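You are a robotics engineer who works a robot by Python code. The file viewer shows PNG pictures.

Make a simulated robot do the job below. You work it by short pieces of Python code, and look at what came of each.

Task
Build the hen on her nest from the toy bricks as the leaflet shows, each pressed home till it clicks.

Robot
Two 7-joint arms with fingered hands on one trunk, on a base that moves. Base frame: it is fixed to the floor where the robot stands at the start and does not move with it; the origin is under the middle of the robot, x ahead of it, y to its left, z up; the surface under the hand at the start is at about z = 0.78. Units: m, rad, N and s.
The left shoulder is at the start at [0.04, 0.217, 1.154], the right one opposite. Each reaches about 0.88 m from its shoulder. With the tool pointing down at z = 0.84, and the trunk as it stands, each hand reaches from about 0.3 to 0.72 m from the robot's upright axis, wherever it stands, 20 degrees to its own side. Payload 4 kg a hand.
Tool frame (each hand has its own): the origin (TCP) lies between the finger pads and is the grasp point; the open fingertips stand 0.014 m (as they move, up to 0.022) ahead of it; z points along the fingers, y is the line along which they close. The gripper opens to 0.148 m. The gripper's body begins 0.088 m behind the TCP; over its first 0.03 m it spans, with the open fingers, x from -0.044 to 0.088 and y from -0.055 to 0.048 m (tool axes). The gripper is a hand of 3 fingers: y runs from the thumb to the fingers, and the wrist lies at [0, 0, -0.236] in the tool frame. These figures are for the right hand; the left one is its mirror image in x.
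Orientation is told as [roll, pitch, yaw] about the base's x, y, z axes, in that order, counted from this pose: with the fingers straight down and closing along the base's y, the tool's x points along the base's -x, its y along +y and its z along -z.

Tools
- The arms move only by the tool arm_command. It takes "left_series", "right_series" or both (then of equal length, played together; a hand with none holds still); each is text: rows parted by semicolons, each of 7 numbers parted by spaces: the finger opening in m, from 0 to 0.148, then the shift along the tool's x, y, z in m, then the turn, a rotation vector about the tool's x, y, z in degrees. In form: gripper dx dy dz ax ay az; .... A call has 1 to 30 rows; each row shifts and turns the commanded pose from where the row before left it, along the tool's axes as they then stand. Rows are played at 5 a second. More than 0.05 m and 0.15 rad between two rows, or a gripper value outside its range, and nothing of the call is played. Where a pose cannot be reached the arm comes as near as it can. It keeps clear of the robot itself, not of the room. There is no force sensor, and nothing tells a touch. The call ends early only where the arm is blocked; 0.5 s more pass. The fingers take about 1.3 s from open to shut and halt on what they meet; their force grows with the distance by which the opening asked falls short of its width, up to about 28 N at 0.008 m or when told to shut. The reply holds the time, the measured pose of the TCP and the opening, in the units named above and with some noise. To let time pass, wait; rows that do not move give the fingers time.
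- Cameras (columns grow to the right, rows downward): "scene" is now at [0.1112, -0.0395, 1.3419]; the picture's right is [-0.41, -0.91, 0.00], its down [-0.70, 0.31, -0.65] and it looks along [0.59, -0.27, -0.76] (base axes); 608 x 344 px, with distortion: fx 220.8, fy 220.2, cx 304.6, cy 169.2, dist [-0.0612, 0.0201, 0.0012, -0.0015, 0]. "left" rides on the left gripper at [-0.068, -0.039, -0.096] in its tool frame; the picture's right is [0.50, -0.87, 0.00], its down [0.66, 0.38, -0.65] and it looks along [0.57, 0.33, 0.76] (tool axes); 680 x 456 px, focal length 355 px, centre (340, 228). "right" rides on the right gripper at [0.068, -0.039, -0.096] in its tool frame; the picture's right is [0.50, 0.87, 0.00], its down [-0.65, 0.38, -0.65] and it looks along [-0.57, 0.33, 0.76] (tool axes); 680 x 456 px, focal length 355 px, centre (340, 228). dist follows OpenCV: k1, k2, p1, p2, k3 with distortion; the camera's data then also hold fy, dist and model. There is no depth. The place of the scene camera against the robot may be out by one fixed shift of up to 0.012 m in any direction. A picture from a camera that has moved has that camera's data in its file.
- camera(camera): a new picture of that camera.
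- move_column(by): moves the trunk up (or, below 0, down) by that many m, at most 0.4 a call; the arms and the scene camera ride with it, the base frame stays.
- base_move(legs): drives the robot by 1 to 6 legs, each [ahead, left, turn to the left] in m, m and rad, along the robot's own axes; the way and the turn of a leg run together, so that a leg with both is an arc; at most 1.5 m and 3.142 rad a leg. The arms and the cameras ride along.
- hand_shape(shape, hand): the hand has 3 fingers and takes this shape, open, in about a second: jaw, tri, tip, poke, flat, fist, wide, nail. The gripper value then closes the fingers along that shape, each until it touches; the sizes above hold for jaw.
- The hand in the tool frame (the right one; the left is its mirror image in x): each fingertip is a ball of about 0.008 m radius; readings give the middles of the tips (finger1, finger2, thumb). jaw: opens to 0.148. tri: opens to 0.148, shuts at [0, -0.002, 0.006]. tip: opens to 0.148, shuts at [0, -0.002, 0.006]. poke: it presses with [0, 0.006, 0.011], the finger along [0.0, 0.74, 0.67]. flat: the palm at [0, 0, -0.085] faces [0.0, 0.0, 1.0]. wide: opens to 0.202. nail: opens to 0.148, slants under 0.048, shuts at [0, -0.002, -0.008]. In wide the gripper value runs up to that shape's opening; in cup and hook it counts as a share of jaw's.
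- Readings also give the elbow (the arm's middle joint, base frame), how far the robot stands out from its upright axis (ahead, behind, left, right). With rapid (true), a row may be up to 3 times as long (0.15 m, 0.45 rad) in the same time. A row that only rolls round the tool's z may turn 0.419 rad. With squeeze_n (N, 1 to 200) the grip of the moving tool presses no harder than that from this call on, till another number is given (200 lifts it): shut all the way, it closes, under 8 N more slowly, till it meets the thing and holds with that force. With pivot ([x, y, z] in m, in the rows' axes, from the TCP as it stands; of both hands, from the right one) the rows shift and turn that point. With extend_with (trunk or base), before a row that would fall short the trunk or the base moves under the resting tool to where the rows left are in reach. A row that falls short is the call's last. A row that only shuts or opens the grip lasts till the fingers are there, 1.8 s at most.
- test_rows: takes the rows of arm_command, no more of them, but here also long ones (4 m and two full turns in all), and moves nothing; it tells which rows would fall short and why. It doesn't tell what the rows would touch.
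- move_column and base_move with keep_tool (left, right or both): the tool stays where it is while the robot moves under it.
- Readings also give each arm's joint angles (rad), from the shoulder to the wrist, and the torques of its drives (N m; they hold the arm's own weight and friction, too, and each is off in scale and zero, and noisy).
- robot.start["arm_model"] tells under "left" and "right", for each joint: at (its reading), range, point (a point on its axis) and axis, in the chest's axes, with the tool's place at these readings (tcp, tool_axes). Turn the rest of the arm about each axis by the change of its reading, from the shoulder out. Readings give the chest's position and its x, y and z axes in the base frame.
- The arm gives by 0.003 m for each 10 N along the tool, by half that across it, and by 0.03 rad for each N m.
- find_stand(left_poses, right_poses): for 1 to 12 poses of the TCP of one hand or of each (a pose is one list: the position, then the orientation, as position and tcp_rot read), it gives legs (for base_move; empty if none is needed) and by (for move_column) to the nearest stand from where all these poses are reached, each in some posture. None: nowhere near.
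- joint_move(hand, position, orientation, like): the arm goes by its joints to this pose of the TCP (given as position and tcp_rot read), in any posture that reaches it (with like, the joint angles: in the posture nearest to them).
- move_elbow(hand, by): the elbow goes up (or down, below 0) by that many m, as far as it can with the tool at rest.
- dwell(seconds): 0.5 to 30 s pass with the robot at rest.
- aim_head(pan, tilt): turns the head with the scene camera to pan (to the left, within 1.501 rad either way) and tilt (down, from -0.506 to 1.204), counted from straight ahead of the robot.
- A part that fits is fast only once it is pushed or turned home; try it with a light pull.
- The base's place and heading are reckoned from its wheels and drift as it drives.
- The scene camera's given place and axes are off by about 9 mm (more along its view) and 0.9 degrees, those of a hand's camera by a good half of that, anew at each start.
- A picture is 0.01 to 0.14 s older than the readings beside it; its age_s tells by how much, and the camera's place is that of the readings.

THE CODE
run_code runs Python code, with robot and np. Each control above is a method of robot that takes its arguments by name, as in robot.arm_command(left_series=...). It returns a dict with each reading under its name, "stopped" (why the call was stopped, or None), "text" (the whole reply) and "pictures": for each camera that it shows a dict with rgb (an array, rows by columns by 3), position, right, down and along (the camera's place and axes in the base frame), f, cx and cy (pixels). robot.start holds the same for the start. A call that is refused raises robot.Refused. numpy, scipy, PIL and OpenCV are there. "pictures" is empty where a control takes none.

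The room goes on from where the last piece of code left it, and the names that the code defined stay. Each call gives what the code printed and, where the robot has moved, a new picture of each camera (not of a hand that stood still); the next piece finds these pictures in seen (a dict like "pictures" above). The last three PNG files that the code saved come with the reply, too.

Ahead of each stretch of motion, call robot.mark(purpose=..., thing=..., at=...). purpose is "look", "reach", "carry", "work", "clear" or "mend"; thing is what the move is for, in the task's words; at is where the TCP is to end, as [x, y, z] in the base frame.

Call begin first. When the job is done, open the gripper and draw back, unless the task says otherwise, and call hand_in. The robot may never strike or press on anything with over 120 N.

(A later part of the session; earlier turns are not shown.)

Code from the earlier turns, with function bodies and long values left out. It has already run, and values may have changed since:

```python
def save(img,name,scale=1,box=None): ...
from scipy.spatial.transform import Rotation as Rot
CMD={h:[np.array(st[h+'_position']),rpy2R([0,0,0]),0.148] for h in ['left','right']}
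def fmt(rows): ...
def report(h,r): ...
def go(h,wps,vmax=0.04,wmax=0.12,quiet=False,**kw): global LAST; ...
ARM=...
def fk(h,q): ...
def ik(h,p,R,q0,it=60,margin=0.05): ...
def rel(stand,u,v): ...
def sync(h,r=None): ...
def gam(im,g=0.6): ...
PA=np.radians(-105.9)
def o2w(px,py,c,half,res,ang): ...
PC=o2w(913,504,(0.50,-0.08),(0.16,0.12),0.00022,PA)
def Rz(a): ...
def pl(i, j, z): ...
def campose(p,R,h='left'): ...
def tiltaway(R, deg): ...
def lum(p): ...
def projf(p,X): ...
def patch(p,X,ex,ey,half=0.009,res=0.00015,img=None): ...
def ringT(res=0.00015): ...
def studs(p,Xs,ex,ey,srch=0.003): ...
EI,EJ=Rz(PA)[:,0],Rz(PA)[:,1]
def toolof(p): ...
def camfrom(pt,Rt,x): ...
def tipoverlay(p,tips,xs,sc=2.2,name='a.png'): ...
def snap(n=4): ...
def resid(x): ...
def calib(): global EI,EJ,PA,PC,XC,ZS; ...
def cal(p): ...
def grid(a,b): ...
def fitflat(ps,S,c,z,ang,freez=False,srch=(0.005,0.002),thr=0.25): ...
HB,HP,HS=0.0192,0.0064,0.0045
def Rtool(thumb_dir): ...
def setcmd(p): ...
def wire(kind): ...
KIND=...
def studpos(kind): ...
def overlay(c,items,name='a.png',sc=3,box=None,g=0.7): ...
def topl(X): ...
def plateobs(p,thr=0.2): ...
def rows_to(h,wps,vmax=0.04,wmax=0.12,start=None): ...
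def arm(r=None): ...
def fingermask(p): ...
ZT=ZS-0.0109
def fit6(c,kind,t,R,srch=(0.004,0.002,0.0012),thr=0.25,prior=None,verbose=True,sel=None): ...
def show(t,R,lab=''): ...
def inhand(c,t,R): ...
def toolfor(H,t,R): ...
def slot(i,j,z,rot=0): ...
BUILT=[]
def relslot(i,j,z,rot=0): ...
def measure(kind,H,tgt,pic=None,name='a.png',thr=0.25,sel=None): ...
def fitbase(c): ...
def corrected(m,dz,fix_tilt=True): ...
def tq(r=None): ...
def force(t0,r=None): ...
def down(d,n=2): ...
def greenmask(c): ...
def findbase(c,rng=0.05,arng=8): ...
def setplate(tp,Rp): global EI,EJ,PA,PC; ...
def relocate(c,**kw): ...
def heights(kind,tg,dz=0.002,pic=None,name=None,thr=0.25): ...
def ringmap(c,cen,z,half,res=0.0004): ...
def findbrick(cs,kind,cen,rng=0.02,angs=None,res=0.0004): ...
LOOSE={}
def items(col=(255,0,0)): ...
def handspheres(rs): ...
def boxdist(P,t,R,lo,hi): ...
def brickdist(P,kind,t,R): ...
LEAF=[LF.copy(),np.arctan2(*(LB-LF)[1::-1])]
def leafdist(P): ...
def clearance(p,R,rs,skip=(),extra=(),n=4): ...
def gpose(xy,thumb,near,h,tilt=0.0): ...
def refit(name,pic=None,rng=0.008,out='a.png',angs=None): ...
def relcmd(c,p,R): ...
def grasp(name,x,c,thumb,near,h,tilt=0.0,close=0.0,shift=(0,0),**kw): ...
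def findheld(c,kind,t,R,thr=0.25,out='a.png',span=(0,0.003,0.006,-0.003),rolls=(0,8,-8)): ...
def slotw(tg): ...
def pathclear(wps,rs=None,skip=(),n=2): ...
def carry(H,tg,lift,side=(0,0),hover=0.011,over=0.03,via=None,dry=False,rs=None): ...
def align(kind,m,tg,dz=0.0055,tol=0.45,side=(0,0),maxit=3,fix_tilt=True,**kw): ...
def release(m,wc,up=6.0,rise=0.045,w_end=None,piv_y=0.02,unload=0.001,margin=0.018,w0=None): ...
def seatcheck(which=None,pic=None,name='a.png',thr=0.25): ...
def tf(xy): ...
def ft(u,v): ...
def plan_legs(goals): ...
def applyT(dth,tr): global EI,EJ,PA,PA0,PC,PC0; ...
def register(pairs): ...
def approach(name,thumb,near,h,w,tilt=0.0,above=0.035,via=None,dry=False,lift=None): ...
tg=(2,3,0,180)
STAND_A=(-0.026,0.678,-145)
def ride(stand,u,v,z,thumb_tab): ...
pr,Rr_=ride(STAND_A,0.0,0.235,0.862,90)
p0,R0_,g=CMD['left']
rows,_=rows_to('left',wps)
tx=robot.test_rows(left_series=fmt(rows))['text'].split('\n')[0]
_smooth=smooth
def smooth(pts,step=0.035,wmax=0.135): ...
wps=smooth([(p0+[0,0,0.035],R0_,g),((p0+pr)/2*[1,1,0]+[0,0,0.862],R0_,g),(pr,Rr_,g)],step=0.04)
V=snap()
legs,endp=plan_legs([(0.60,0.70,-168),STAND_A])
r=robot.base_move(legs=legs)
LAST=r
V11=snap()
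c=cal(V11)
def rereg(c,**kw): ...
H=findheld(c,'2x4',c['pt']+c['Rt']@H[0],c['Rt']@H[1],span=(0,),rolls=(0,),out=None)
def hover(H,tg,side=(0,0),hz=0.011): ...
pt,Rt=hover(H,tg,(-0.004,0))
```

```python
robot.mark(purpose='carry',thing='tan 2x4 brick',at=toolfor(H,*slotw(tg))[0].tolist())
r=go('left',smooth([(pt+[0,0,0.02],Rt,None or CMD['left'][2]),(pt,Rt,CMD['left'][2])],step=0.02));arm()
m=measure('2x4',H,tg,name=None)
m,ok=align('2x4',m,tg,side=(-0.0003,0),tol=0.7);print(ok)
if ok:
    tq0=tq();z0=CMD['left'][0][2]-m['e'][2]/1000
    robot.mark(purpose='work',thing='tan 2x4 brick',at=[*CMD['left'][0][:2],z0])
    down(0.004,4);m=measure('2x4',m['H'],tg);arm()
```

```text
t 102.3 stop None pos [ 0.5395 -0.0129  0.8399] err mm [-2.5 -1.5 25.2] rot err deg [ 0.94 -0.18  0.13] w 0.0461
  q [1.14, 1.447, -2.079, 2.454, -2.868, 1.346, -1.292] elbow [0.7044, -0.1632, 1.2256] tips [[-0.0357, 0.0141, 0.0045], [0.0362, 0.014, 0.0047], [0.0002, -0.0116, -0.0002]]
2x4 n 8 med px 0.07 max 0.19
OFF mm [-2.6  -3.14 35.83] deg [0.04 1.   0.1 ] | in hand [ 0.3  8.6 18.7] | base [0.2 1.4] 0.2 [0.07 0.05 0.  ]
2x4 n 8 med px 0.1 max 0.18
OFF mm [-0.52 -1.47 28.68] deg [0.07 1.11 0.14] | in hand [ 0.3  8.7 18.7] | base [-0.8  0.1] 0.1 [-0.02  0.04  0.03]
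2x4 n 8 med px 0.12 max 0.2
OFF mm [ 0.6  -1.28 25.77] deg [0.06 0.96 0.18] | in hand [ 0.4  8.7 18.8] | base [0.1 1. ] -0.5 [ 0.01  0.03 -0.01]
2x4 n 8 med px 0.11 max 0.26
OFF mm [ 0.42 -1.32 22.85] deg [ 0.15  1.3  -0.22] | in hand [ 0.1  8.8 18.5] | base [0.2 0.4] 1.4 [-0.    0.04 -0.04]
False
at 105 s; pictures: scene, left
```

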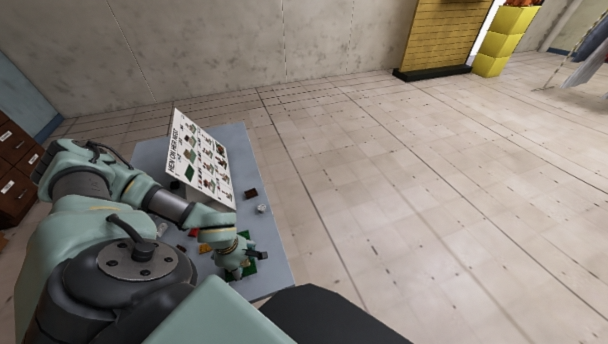

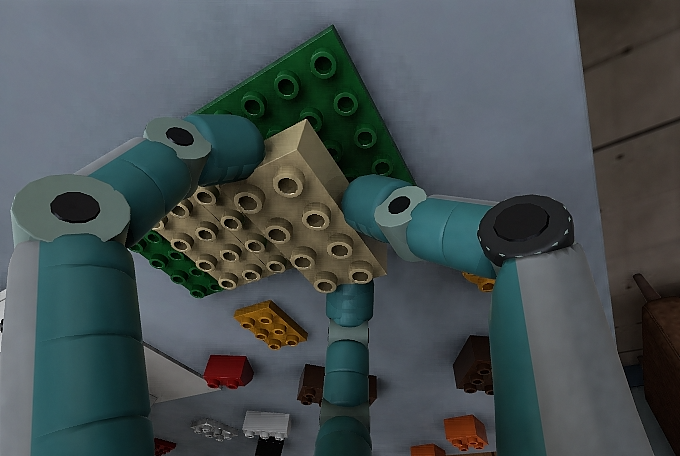

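```python
print(LAST['text'])
def chest(r=None):
    r=r or LAST;return np.array(r['chest position']),np.array(r['chest axes']).T
def sweep(p,R,dz=0,shift=(0,0),seeds=40,verbose=True):
    cp_,cR=chest();cp_=cp_+np.r_[shift,dz];pc=cR.T@(p-cp_);Rc=cR.T@R;rng=np.random.default_rng(0);sol=[]
    for k in range(seeds):
        q0=np.array(LAST['left_joint angles'])+rng.normal(0,0.5,7)*(k>0)
        if k%2:q0[5]*=-1;q0[4]=rng.uniform(-2.5,2.5);q0[6]=rng.uniform(-2.5,2.5)
        q0=np.clip(q0,ARM['left']['rng'][:,0]+.1,ARM['left']['rng'][:,1]-.1);q,ok=ik('left',pc,Rc,q0,margin=0.0)
        if ok: sol.append((cR@fk('left',q)[2][3]+cp_,q))
    sol.sort(key=lambda s:(s[1][5]>0,s[0][2]));last=None
    for e,q in sol:
        if last is None or abs(e[2]-last)>0.03: print('  elbow',e.round(2),'q',q.round(2));last=e[2]
pt,Rt=toolfor(m['H'],*slotw(tg))
for dz,sh in[(0,(0,0)),(0.07,(0,0)),(0,tuple(-0.05*EI[:2]))]:
    print(dz,sh);sweep(pt,Rt,dz,sh)
```

```text
time: 104.9
left_position: [0.5407, -0.0165, 0.8274]
left_tcp_rot: [0.085, 0.009, 2.84]
left_gripper_width: 0.0461
left_shape: jaw
left_fingertips: [[-0.0357, 0.0141, 0.0045], [0.0362, 0.014, 0.0047], [0.0002, -0.0116, -0.0002]]
left_joint angles: [0.801, 1.45, -1.733, 2.416, -2.854, 1.342, -1.347]
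left_joint torques: [4.36, 8.64, 3.02, 5.11, -0.35, 0.0, -0.04]
left_elbow: [0.7163, -0.1625, 1.2097]
left hand out of reach, approached as far as the arm can: row 1 (row 1: joint 5 at its end (1 is at the shoulder); short by 0.007 m and 0.017 rad)
right_position: [0.2332, 0.7244, 1.2021]
right_tcp_rot: [0.001, 0.004, 3.109]
right_gripper_width: 0.064
right_shape: jaw
right_fingertips: [[0.0341, 0.0203, 0.0059], [-0.0347, 0.0206, 0.0059], [-0.0004, -0.0389, 0.0054]]
right_joint angles: [2.093, 1.503, -1.426, 2.224, -2.388, 2.854, 1.477]
right_joint torques: [6.31, -5.62, 5.49, -1.92, -0.01, -0.07, -0.09]
right_elbow: [0.3545, 0.9375, 1.3001]
left joints allow a turn about the tool's z of: [1.745, -4.363]
trunk travel left (down, up): [-0.438, 0.067]
robot x, y, heading: [0.6161, 0.4149, -2.824]
stands out: [0.341, 0.276, 0.643, 0.647]
chest position: [0.6149, 0.4114, 1.2654]
chest axes: [[-0.9492, -0.3147, -0.0021], [0.3147, -0.9492, 0.0001], [-0.002, -0.0006, 1.0]]
head pan, tilt: [0.602, 0.752]
0 (0, 0)
  elbow [ 0.73 -0.15  1.17] q [ 0.15  1.37 -1.07  2.36  1.03 -1.44  2.51]
  elbow [ 0.68 -0.17  1.21] q [ 1.12  1.36 -2.16  2.36  0.91 -1.27  2.67]
0.07 (0, 0)
  elbow [ 0.72 -0.14  1.2 ] q [ 0.15  1.24 -1.17  2.16  0.88 -1.31  2.45]
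  elbow [ 0.65 -0.16  1.24] q [ 0.96  1.22 -2.16  2.16  0.74 -1.12  2.74]
0 (np.float64(0.014840362965408298), np.float64(0.047746870337802644))
  elbow [ 0.75 -0.11  1.19] q [ 0.26  1.43 -1.11  2.23  1.11 -1.28  2.32]
  elbow [ 0.7  -0.12  1.23] q [ 1.36  1.4  -2.33  2.23  1.01 -1.12  2.44]
  elbow [ 0.75 -0.1   1.19] q [ 0.08  1.41 -0.9   2.23 -2.75  1.32 -1.58]
  elbow [ 0.72 -0.12  1.22] q [ 1.13  1.43 -2.07  2.23 -2.74  1.16 -1.37]
at 105 s; pictures: none, as the robot has not moved
```

```python
def go(h,wps,vmax=0.04,wmax=0.12,quiet=False,**kw):
    global LAST
    rows,end=rows_to(h,wps,vmax,wmax)
    assert len(rows)<=30,len(rows)
    r=robot.arm_command(**{h+'_series':fmt(rows)},**kw)
    CMD[h]=end;LAST=r
    if not quiet: report(h,r)
    bad=[l for l in r['text'].split('\n') if 'out of reach' in l or 'short' in l or 'blocked' in l]
    if r['stopped'] or bad:
        print('!!',r['stopped'],bad);sync(h,r);raise RuntimeError('move fell short')
    return r
setcmd(m['p']);robot.mark(purpose='mend',thing='tan 2x4 brick',at=pt.tolist())
go('left',[(CMD['left'][0]+[0,0,0.005]-0.002*EI,None,None,1)])
th=LAST['robot x, y, heading'][2];v=Rz(-th)@(-0.045*EI)
r=robot.base_move(legs=[[float(v[0]),float(v[1]),0.0]],keep_tool='left');LAST=r;print({k:r.get(k) for k in('stopped','cut short','robot x, y, heading','left_position','left_elbow','time')});arm()
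V=snap();setcmd(V);rereg(cal(V),rng=0.012,arng=3)
m=measure('2x4',m['H'],tg,V)
```

```text
t 105.6 stop None pos [ 0.5418 -0.0137  0.8319] err mm [ 1.3  0.2 -1. ] rot err deg [ 0.09 -0.05  0.12] w 0.0461
{'stopped': None, 'cut short': None, 'robot x, y, heading': [0.6267, 0.4542, -2.822], 'left_position': [0.5413, -0.0157, 0.8315], 'left_elbow': [0.7395, -0.1205, 1.2279], 'time': 107.7}
  q [0.845, 1.506, -1.682, 2.306, -2.676, 1.248, -1.496] elbow [0.7395, -0.1205, 1.2279] tips [[-0.0357, 0.0141, 0.0045], [0.0362, 0.014, 0.0047], [0.0002, -0.0116, -0.0002]]
base n 15 med px 0.1 max 0.78
base plate frame mm [ 0.55  0.48 -0.15] rpy [-0.03 -0.07  0.01]
robot [-0.0369  0.7122] -144.82214527659437
2x4 n 8 med px 0.08 max 0.12
OFF mm [-0.2  -0.61 27.92] deg [0.21 1.86 0.05] | in hand [ 0.3  8.7 18.7] | base [0. 0.] -0.2 [-0.05  0.05  0.  ]
at 108 s; pictures: scene, right, left, a.png
```

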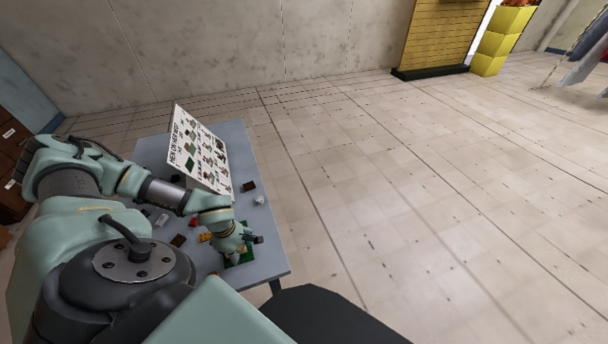

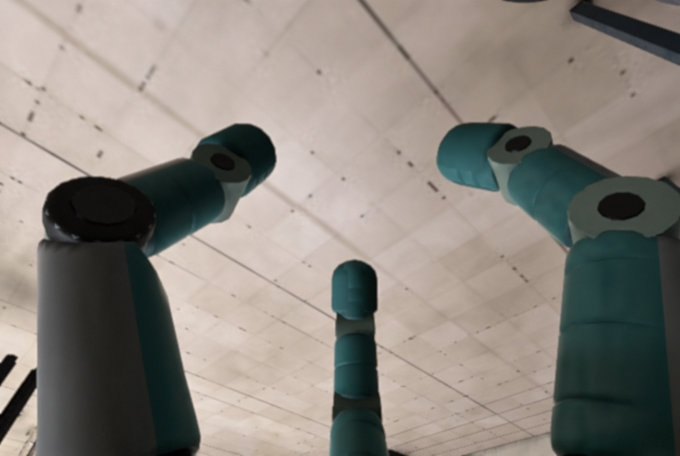

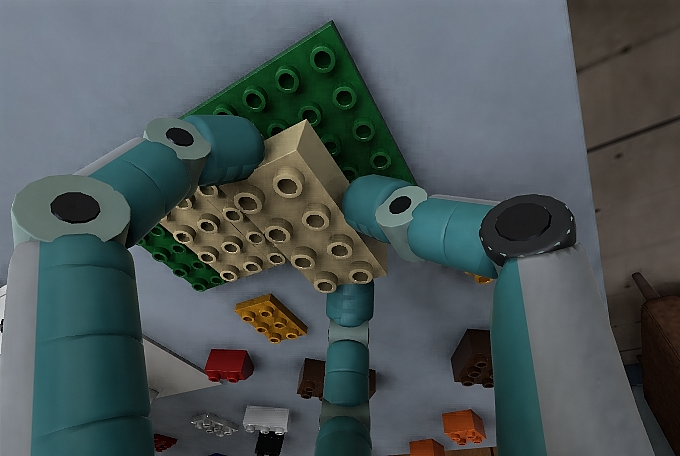

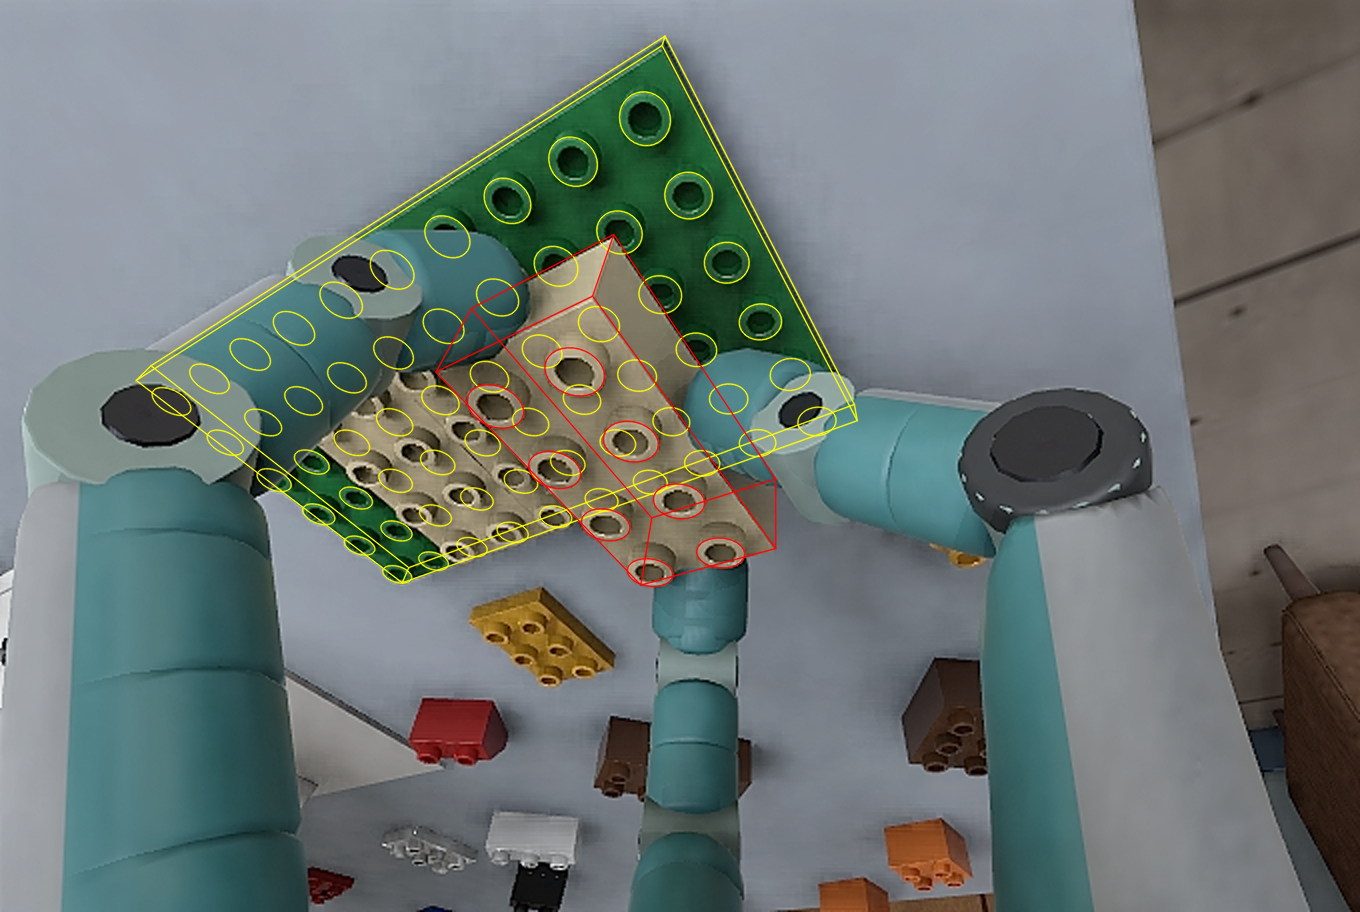

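```python
robot.mark(purpose='carry',thing='tan 2x4 brick',at=pt.tolist())
p,R=corrected(m,0.0055)
go('left',[(p+[0,0,0.016]-0.0025*EI,R,None,1),(p+[0,0,0.007]-0.0025*EI,R,None,1),(p+[0,0,0.002]-0.0012*EI,R,None,1),(p-0.0006*EI,R,None,1)]);arm()
m=measure('2x4',m['H'],tg,name=None)
def good(m,tol=0.7,side=(0,0)): return np.abs(m['e'][:2]-np.array(side)*1000).max()<tol and abs(m['er'][2])<0.9 and np.abs(m['er'][:2]).max()<1.5
ok=good(m)
if not ok: m,ok=align('2x4',m,tg,side=(-0.0002,0),tol=0.7)
if ok:
    tq0=tq();z0=CMD['left'][0][2]-m['e'][2]/1000
    robot.mark(purpose='work',thing='tan 2x4 brick',at=[*CMD['left'][0][:2],z0])
    down(0.003,4);m=measure('2x4',m['H'],tg);arm()
```

```text
t 108.9 stop None pos [ 0.5423 -0.0139  0.8088] err mm [1.  1.2 0. ] rot err deg [ 0.26 -0.14  0.07] w 0.0459
  q [0.794, 1.459, -1.709, 2.274, -2.777, 1.229, -1.414] elbow [0.7293, -0.1184, 1.2155] tips [[-0.0356, 0.015, 0.0041], [0.0362, 0.014, 0.0047], [0.0002, -0.0116, -0.0002]]
2x4 n 8 med px 0.06 max 0.17
OFF mm [-0.46 -0.09  5.77] deg [ 0.18 -0.36  0.34] | in hand [ 0.2  8.9 18.5] | base [0.4 0.4] -0.6 [ 0.06  0.1  -0.08]
t 110.0 stop None pos [ 0.5418 -0.0158  0.8064] err mm [ 0.5 -0.7  6.4] rot err deg [-0.15 -0.13  0.18] w 0.0462
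  F [ -3.   -1.3 -16.6] [ 2.47  6.46  1.56  1.07 -0.3  -0.31 -0.06] [[-0.0356, 0.015, 0.0041], [0.0367, 0.0148, 0.004], [0.0002, -0.0116, -0.0002]]
2x4 n 8 med px 0.05 max 0.09
OFF mm [-0.67 -0.38  4.2 ] deg [ 0.16 -0.5   0.29] | in hand [ 0.4  9.1 17.6] | base [-1.  -0.5] 0.8 [ 0.02  0.16 -0.1 ]
  q [0.787, 1.45, -1.709, 2.265, -2.791, 1.225, -1.403] elbow [0.7253, -0.1223, 1.2115] tips [[-0.0356, 0.015, 0.0041], [0.0367, 0.0148, 0.004], [0.0002, -0.0116, -0.0002]]
at 110 s; pictures: scene, left, a.png
```

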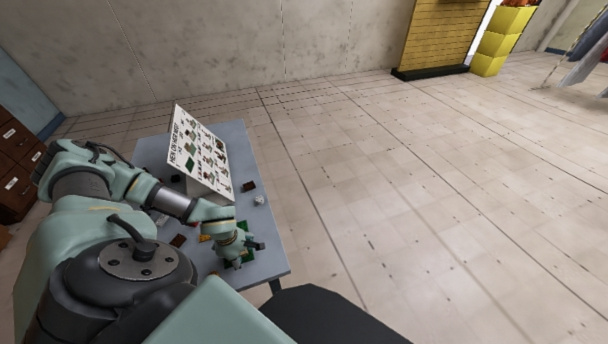

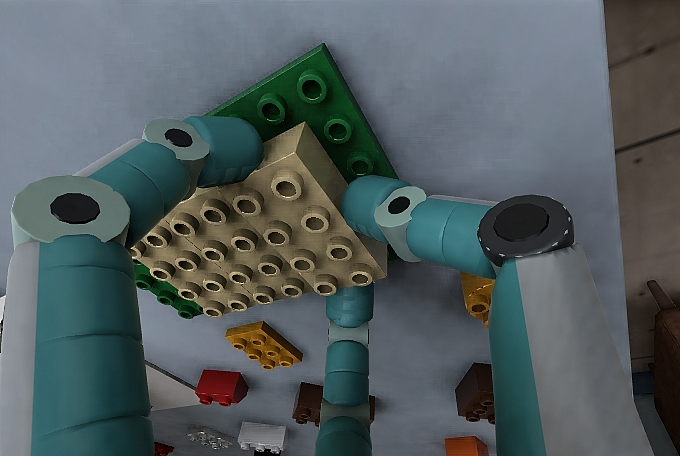

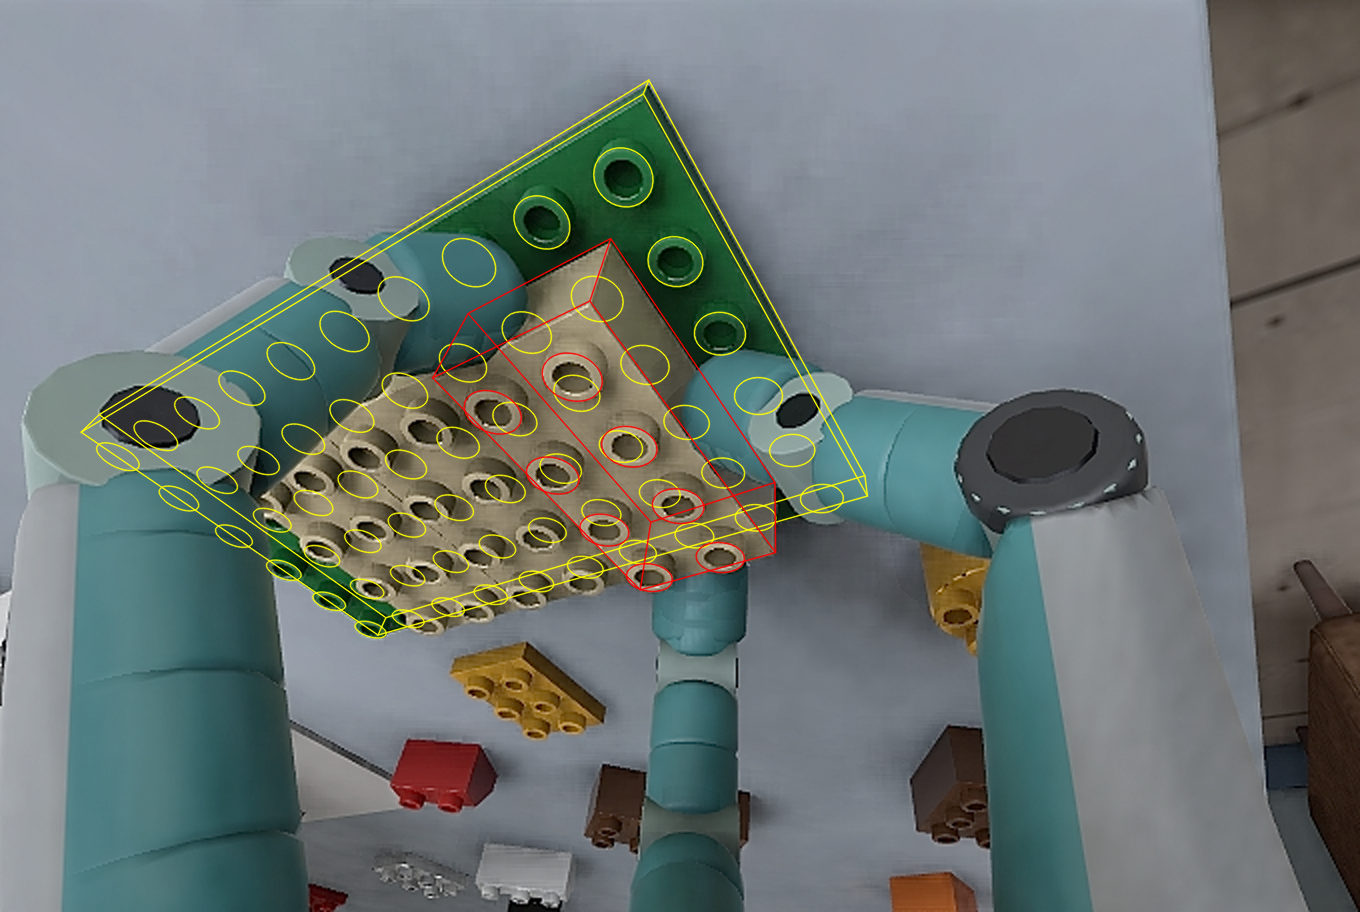

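```python
p,R=corrected(m,0.0);p[2]=z0+0.0052
pu=CMD['left'][0].copy();pu[2]=z0+0.0052
go('left',[(pu,None,None,1),(p,R,None,1)]);m=measure('2x4',m['H'],tg,name=None)
ok=good(m,0.35)
if not ok: m,ok=align('2x4',m,tg,dz=0.0052,tol=0.35,maxit=2)
if ok:
    tq0=tq();z0=CMD['left'][0][2]-m['e'][2]/1000
    down(0.003,3);m=measure('2x4',m['H'],tg,name=None);arm()
```

```text
t 110.9 stop None pos [ 0.5418 -0.0167  0.8079] err mm [ 0.3 -0.7 -0.3] rot err deg [ 0.05 -0.12 -0.27] w 0.046
2x4 n 8 med px 0.08 max 0.22
OFF mm [0.27 0.24 5.05] deg [-0.13  0.07 -0.2 ] | in hand [ 0.3  9.  18.5] | base [ 1.2 -0.3] -0.5 [-0.04  0.17 -0.09]
t 111.7 stop None pos [ 0.5418 -0.0164  0.8061] err mm [ 0.3 -0.4  5.9] rot err deg [-0.15  0.   -0.04] w 0.046
  F [ -2.3   2.2 -15.5] [ 2.6   6.21  1.62  2.57  0.01 -0.37 -0.03] [[-0.0356, 0.015, 0.0041], [0.0375, 0.0154, 0.0044], [0.0002, -0.0116, -0.0002]]
2x4 n 8 med px 0.08 max 0.16
OFF mm [0.19 0.19 3.15] deg [0.15 0.08 0.09] | in hand [ 0.8  9.6 17.8] | base [ 0.1 -0. ] -0.3 [-0.08  0.12 -0.24]
  q [0.782, 1.456, -1.705, 2.258, -2.777, 1.206, -1.415] elbow [0.7275, -0.1201, 1.2133] tips [[-0.0356, 0.015, 0.0041], [0.0375, 0.0154, 0.0044], [0.0002, -0.0116, -0.0002]]
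at 112 s; pictures: scene
```

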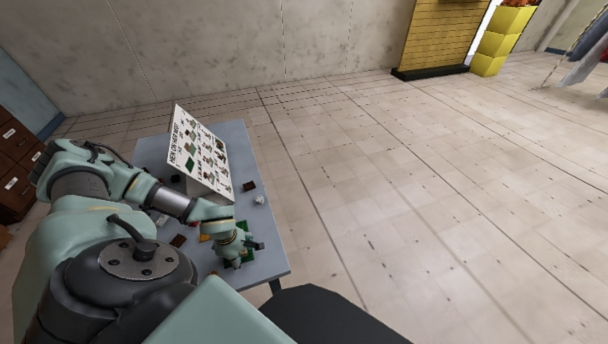

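```python
down(0.0125,4);m=measure('2x4',m['H'],tg,name=None)
BUILT.append(('2x4',tg))
robot.mark(purpose='clear',thing='tan 2x4 brick',at=(m['c']['pt']+[0,0,0.03]).tolist())
release(m,0.066,unload=0.002,piv_y=0.016,rise=0.032,w_end=0.07)
V=snap();c=cal(V);relocate(c,rng=0.015,arng=3);c,tp,Rp=seatcheck(pic=V)
```

```text
t 112.9 stop None pos [ 0.542  -0.0174  0.8006] err mm [ 0.5 -1.4  9.9] rot err deg [-0.81  0.21  0.02] w 0.0474
  F [ -3.7   2.2 -29.9] [ 0.52  3.63 -0.32  0.93  0.27 -0.81 -0.08] [[-0.036, 0.013, 0.0043], [0.0369, 0.0138, 0.0041], [-0.0001, -0.01, -0.0013]]
2x4 n 8 med px 0.09 max 0.15
OFF mm [-0.21 -0.05  0.61] deg [-0.17  1.81  0.04] | in hand [ 1.1  8.8 15.8] | base [ 0.4 -0.4] -0.8 [-0.06 -0.21 -0.2 ]
t 115.8 stop None pos [ 0.5416 -0.0175  0.8386] err mm [ 0.4 -0.3  0.8] rot err deg [-0.25 -0.09 -0.1 ] w 0.0705
  q [0.866, 1.541, -1.623, 2.183, -2.278, 1.141, -1.777] elbow [0.7461, -0.1202, 1.2396] tips [[-0.0384, 0.0223, 0.006], [0.0394, 0.0224, 0.0064], [-0.0001, -0.043, 0.0058]]
base n 15 med px 0.11 max 0.29
base plate frame mm [ 6.66 -0.36 -0.85] rpy [ 0.04 -0.   -0.27]
plate from its start place, mm [13.8 25.7] deg -1.4
base plate frame mm [-0.    0.   -0.85] rpy [ 0.04 -0.    0.  ]
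  2x4 (6, 3, 0, 0) n 8 px 0.22 off [ 0.18  0.17 -0.12] deg [ 0.2  -0.06  0.12]
  2x4 (4, 3, 0, 180) n 8 px 0.17 off [ 0.3   0.33 -0.08] deg [0.18 1.05 0.07]
  2x4 (2, 3, 0, 180) n 8 px 0.09 off [0.18 0.07 0.32] deg [0.02 1.03 0.01]
at 116 s; pictures: scene, left, a.png
```

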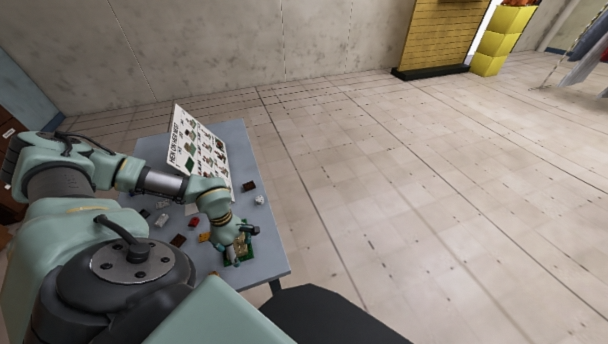

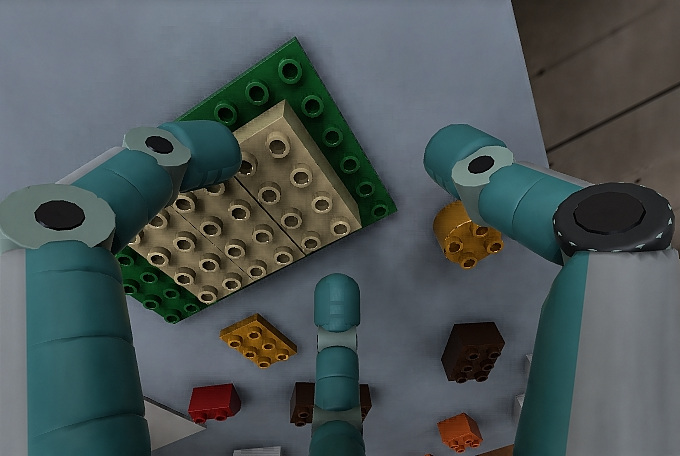

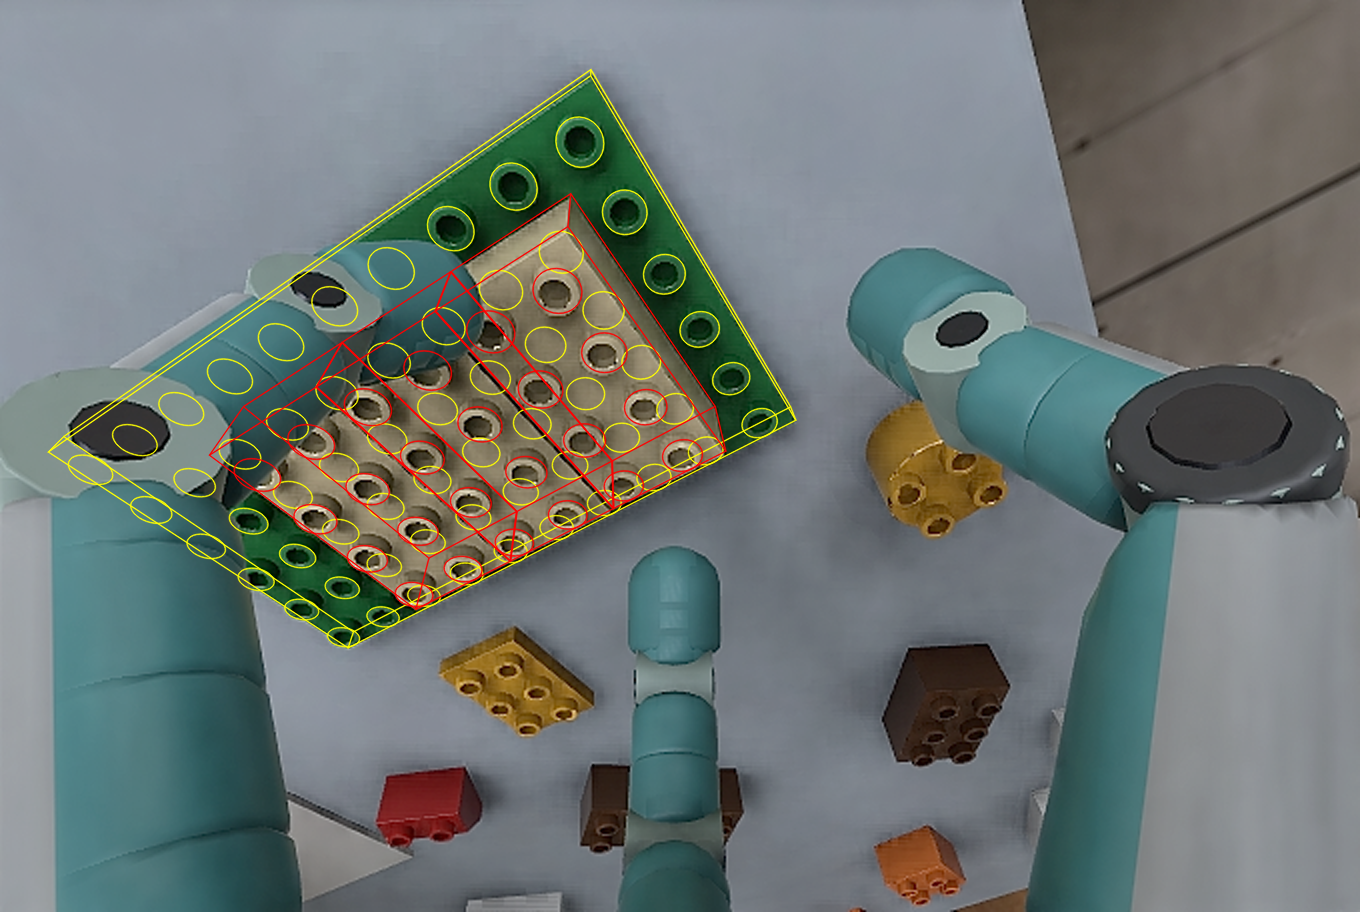

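```python
def toppress(kind,tg,c,tp,Rp,offs=(0,0),depth=0.014,thumb=None,w=0.0,first=True,hz=None,up=0.022):
    ts,Rs=relslot(*tg);top=tp+Rp@(ts+np.r_[offs,KIND[kind][2]+HS if hz is None else hz]);Rv=Rtool(PA+np.pi if thumb is None else thumb)
    top=top+OFFS
    robot.mark(purpose='work',thing='brick just set',at=(top+[0,0,0.014]).tolist())
    pa=top+[0,0,0.0215];w0=CMD['left'][2];L=np.linalg.norm(pa-CMD['left'][0]);rv=np.linalg.norm(Rot.from_matrix(CMD['left'][1].T@Rv).as_rotvec())
    n=int(max(np.ceil((w0-w)/0.02),np.ceil(L/0.02),np.ceil(rv/0.13),1))
    r=go('left',[(pa,Rv,w,n),(top+[0,0,0.016],Rv,w,1),(top+[0,0,0.014-depth],Rv,w,4)],squeeze_n=200)
    print('  F',force(TQ[0]) if TQ else '',r['left_fingertips'])
    return top,Rv
OFFS=CMD['left'][0]-c['pt'];print(OFFS*1000);TQ=[tq()]
top,Rv=toppress('2x4',BUILT[2][1],c,tp,Rp,(-0.002,0))
go('left',[(top+[0,0,0.021],None,None,2)],quiet=True)
top,Rv=toppress('2x4',BUILT[1][1],c,tp,Rp,(-0.002,0))
robot.mark(purpose='clear',thing='tan 2x4 brick',at=(top+[0,0,0.05]).tolist())
r=go('left',[(top+[0,0,0.022],None,0.0,2),(top+[0,0,0.05]-0.01*EJ,None,0.07,3)]);arm()
V12=snap();c,tp,Rp=seatcheck(pic=V12)
```

```text
[-0.1024 -0.5839  1.0239]
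t 118.3 stop None pos [ 0.5368 -0.0312  0.8201] err mm [ 0.1 -0.  10.2] rot err deg [-0.44  0.14  0.01] w 0.0127
  F [ -5.1  -1.7 -38.2] [[-0.015, 0.01, 0.0054], [0.0159, 0.009, 0.0053], [0.0009, -0.0094, 0.0067]]
t 121.2 stop None pos [ 0.5281 -0.062   0.8222] err mm [ 1.  -0.3 12.3] rot err deg [-0.57  0.3  -0.16] w 0.0134
  F [ -7.8  -3.9 -36.5] [[-0.0152, 0.0096, 0.0052], [0.0163, 0.0071, 0.0041], [0.0003, -0.0086, 0.0065]]
t 122.9 stop None pos [ 0.5202 -0.0597  0.8571] err mm [ 2.7 -1.  -2.8] rot err deg [ 0.11 -0.03 -0.16] w 0.0697
  q [0.887, 1.557, -1.536, 2.145, -2.307, 1.227, -1.84] elbow [0.7501, -0.123, 1.2432] tips [[-0.0371, 0.021, 0.0064], [0.038, 0.0211, 0.0063], [-0.0004, -0.0426, 0.0058]]
few studs [0.   0.   0.   0.   0.   0.18 0.   0.12 0.13 0.12 0.   0.14 0.   0.17 0.16 0.18 0.13 0.23 0.   0.13 0.12 0.13 0.   0.21 0.17 0.32 0.26 0.27 0.22 0.24 0.
 0.15 0.15 0.12 0.1  0.   0.23 0.21 0.14 0.15 0.   0.   0.   0.04 0.19 0.14 0.   0.   0.23 0.   0.   0.   0.   0.24 0.   0.   0.19 0.15 0.17 0.22]
base plate frame mm [0. 0. 0.] rpy [0. 0. 0.]
few studs [0.   0.   0.11 0.26 0.1  0.   0.   0.  ]
  2x4 (4, 3, 0, 180) n 2 px 0.0 off [ 1.8  -1.83  0.77] deg [ 1.67 -4.95 -1.8 ]
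few studs [0.   0.16 0.17 0.16 0.   0.   0.12 0.17]
at 123 s; pictures: scene, left, a.png
```

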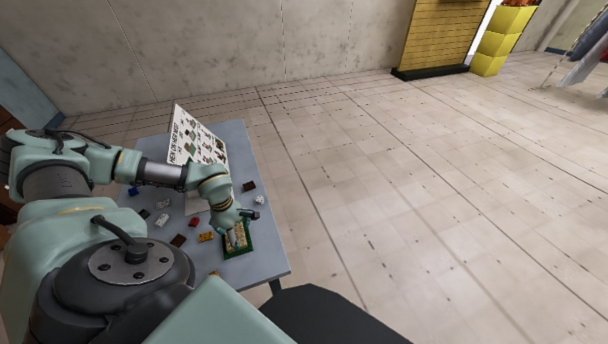

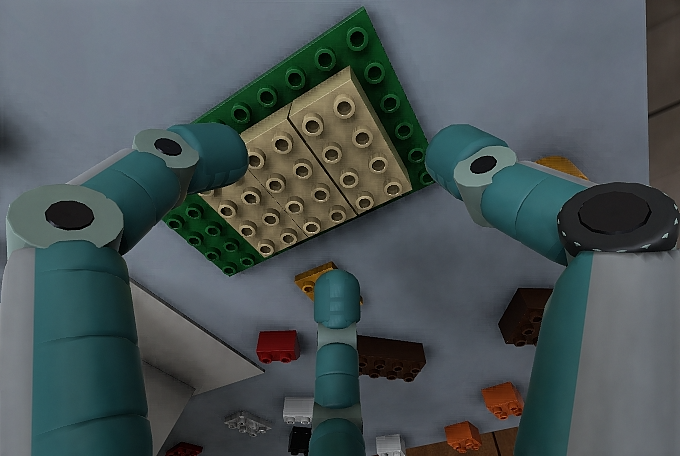

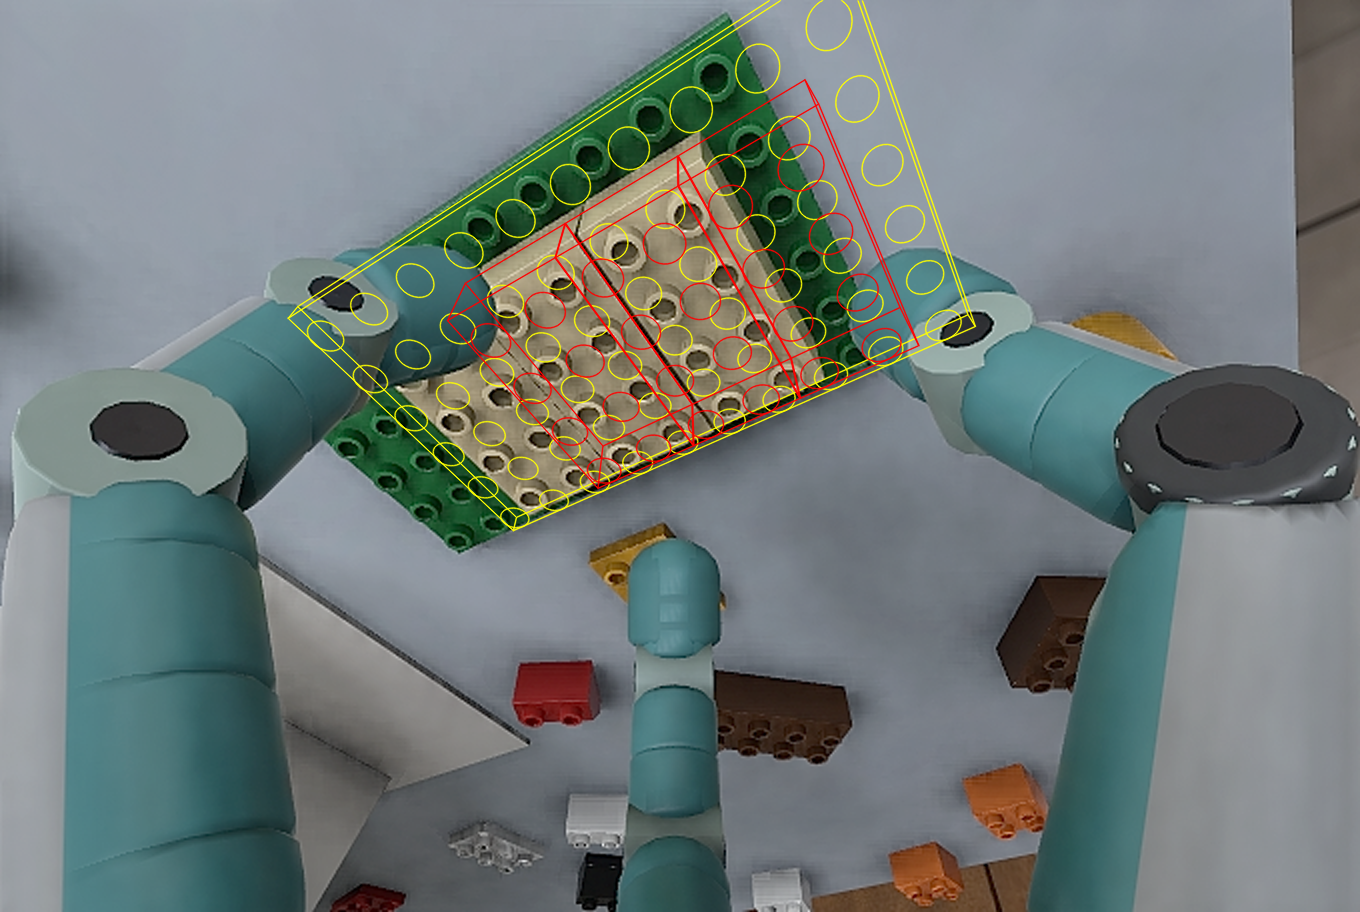

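```python
c=cal(V12);relocate(c,rng=0.04,arng=6);c,tp,Rp=seatcheck(pic=V12)
im=gam(V12['rgb'],0.8);save(im,'b.png',5,(170,40,440,280))
```

```text
base n 18 med px 0.09 max 0.17
base plate frame mm [24.07 -2.19  0.55] rpy [-0.05  0.09  0.78]
plate from its start place, mm [4.4 3.4] deg -0.6
base plate frame mm [-0.   -0.    0.55] rpy [-0.05  0.09 -0.  ]
  2x4 (6, 3, 0, 0) n 6 px 0.07 off [-0.26 -0.21  0.39] deg [-0.01 -0.   -0.1 ]
  2x4 (4, 3, 0, 180) n 8 px 0.17 off [0.15 0.29 0.03] deg [0.29 1.01 0.08]
  2x4 (2, 3, 0, 180) n 8 px 0.11 off [ 0.1   0.15 -0.11] deg [ 0.3  -0.15  0.01]
at 123 s; pictures: a.png, b.png
```

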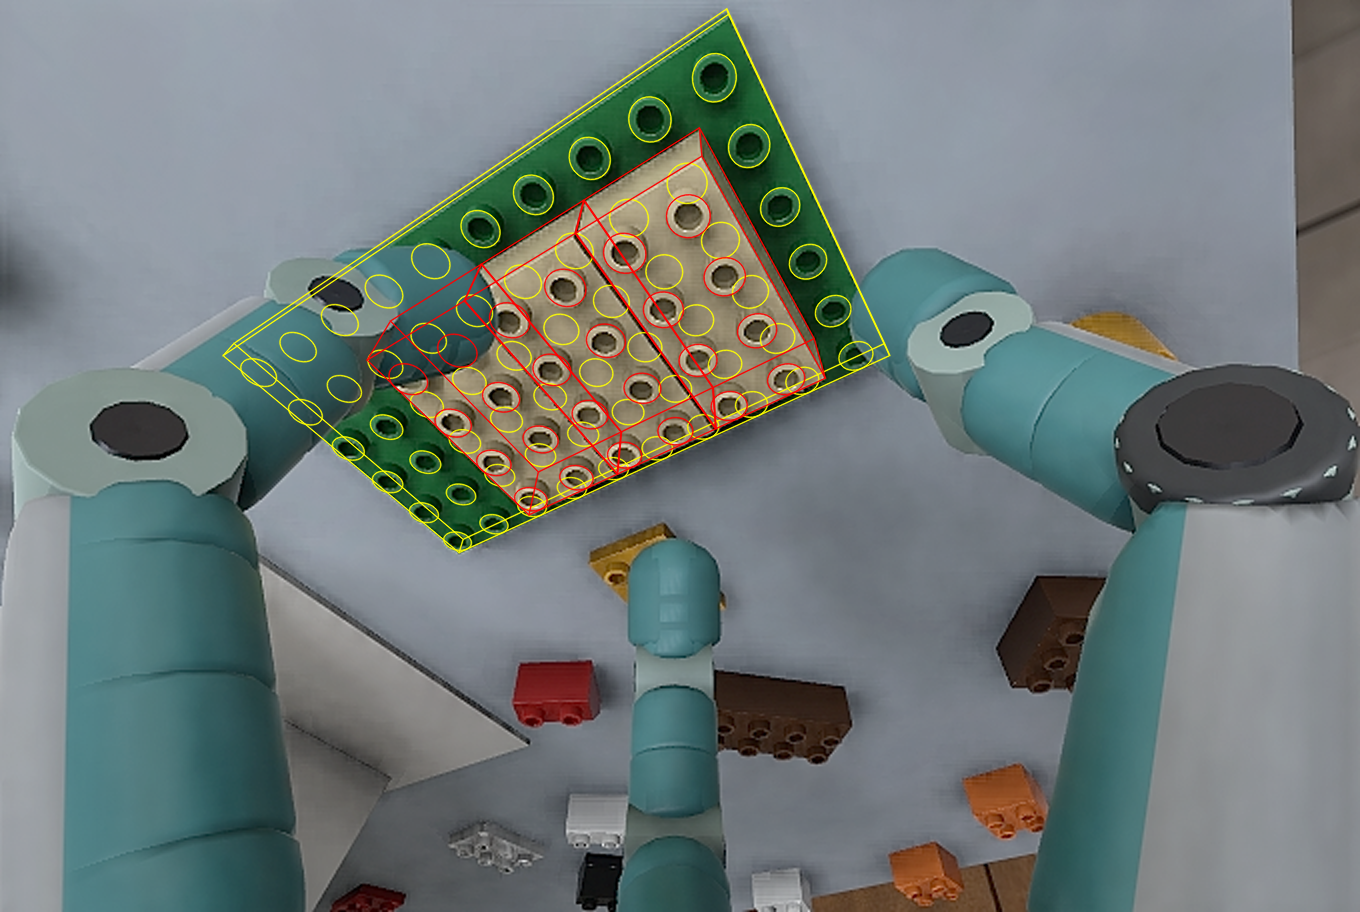

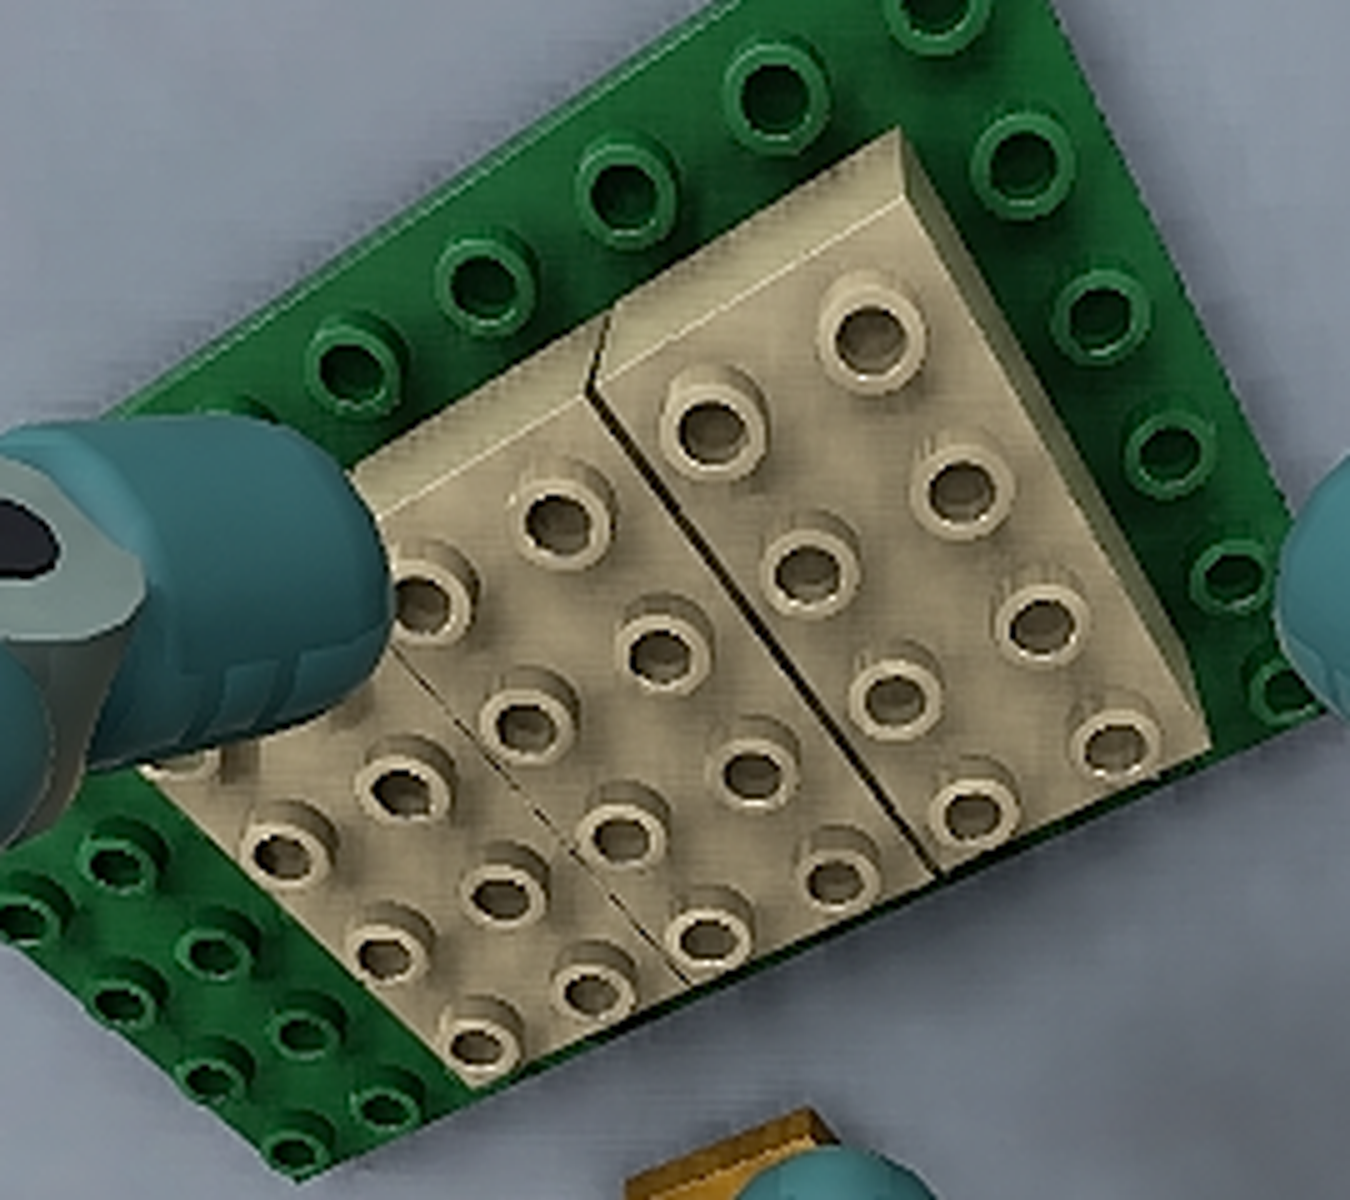

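```python
def toppress(kind,tg,c,tp,Rp,offs=(0,0),depth=0.014,thumb=None,hz=None,R=None,thing='brick just set',shut=True):
    ts,Rs=relslot(*tg);top=tp+Rp@(ts+np.r_[offs,KIND[kind][2]+HS if hz is None else hz]);Rv=R if R is not None else Rtool(PA+np.pi if thumb is None else thumb)
    top=top+(CMD['left'][0]-c['pt'])*np.array([0.5,0.5,0.5])
    robot.mark(purpose='work',thing=thing,at=(top+[0,0,0.014]).tolist())
    pa=top+[0,0,0.026];w0=CMD['left'][2];L=np.linalg.norm(pa-CMD['left'][0]);rv=np.linalg.norm(Rot.from_matrix(CMD['left'][1].T@Rv).as_rotvec())
    n=int(max(np.ceil(L/0.015),np.ceil(rv/0.13),2))
    wps=[(pa,Rv,0.004,n),(pa,Rv,0.0,1),(top+[0,0,0.017],Rv,0.0,1),(top+[0,0,0.014-depth],Rv,0.0,4)]
    r=go('left',wps,squeeze_n=200);print('  F',force(TQ[0]),r['left_fingertips'])
    return top,Rv
TQ=[tq()]
top,Rv=toppress('2x4',BUILT[1][1],c,tp,Rp,(-0.003,0),thing='tan 2x4 brick')
robot.mark(purpose='clear',thing='tan 2x4 brick',at=(top+[0,0,0.055]).tolist())
r=go('left',[(top+[0,0,0.028],None,0.0,2),(top+[0,0,0.055]-0.005*EJ,None,0.075,3)]);arm()
V12=snap();c=cal(V12);relocate(c,rng=0.02,arng=3);c,tp,Rp=seatcheck(pic=V12);save(gam(V12['rgb'],0.8),'b.png',5,(170,40,440,280))
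```

```text
t 126.5 stop None pos [ 0.5169 -0.081   0.8237] err mm [-1.2  1.9 13.1] rot err deg [-0.08  0.32  0.03] w 0.0
  F [ -3.6  -1.9 -38.6] [[-0.0035, 0.0042, 0.006], [0.0063, 0.0041, 0.0055], [0.0001, -0.0045, 0.0059]]
t 128.1 stop None pos [ 0.5141 -0.0834  0.8624] err mm [ 0.8 -2.  -3.2] rot err deg [ 0.04 -0.07 -0.08] w 0.0732
  q [0.885, 1.566, -1.494, 2.073, -2.238, 1.232, -1.929] elbow [0.7512, -0.1187, 1.2489] tips [[-0.0375, 0.0228, 0.0062], [0.0397, 0.0221, 0.0052], [0.0004, -0.0452, 0.0055]]
base n 18 med px 0.09 max 0.22
base plate frame mm [ 0.51  0.39 -0.87] rpy [-0.07  0.15  0.09]
plate from its start place, mm [4.7 2.8] deg -0.5
base plate frame mm [ 0.    0.   -0.87] rpy [-0.07  0.15 -0.  ]
  2x4 (6, 3, 0, 0) n 7 px 0.1 off [ 0.14  0.14 -0.11] deg [ 0.24 -0.09 -0.03]
  2x4 (4, 3, 0, 180) n 8 px 0.09 off [ 0.03  0.16 -0.08] deg [ 0.33 -0.05  0.08]
  2x4 (2, 3, 0, 180) n 8 px 0.14 off [ 0.1  -0.06 -0.02] deg [-0.03 -0.16  0.02]
at 128 s; pictures: scene, left, a.png, b.png
```

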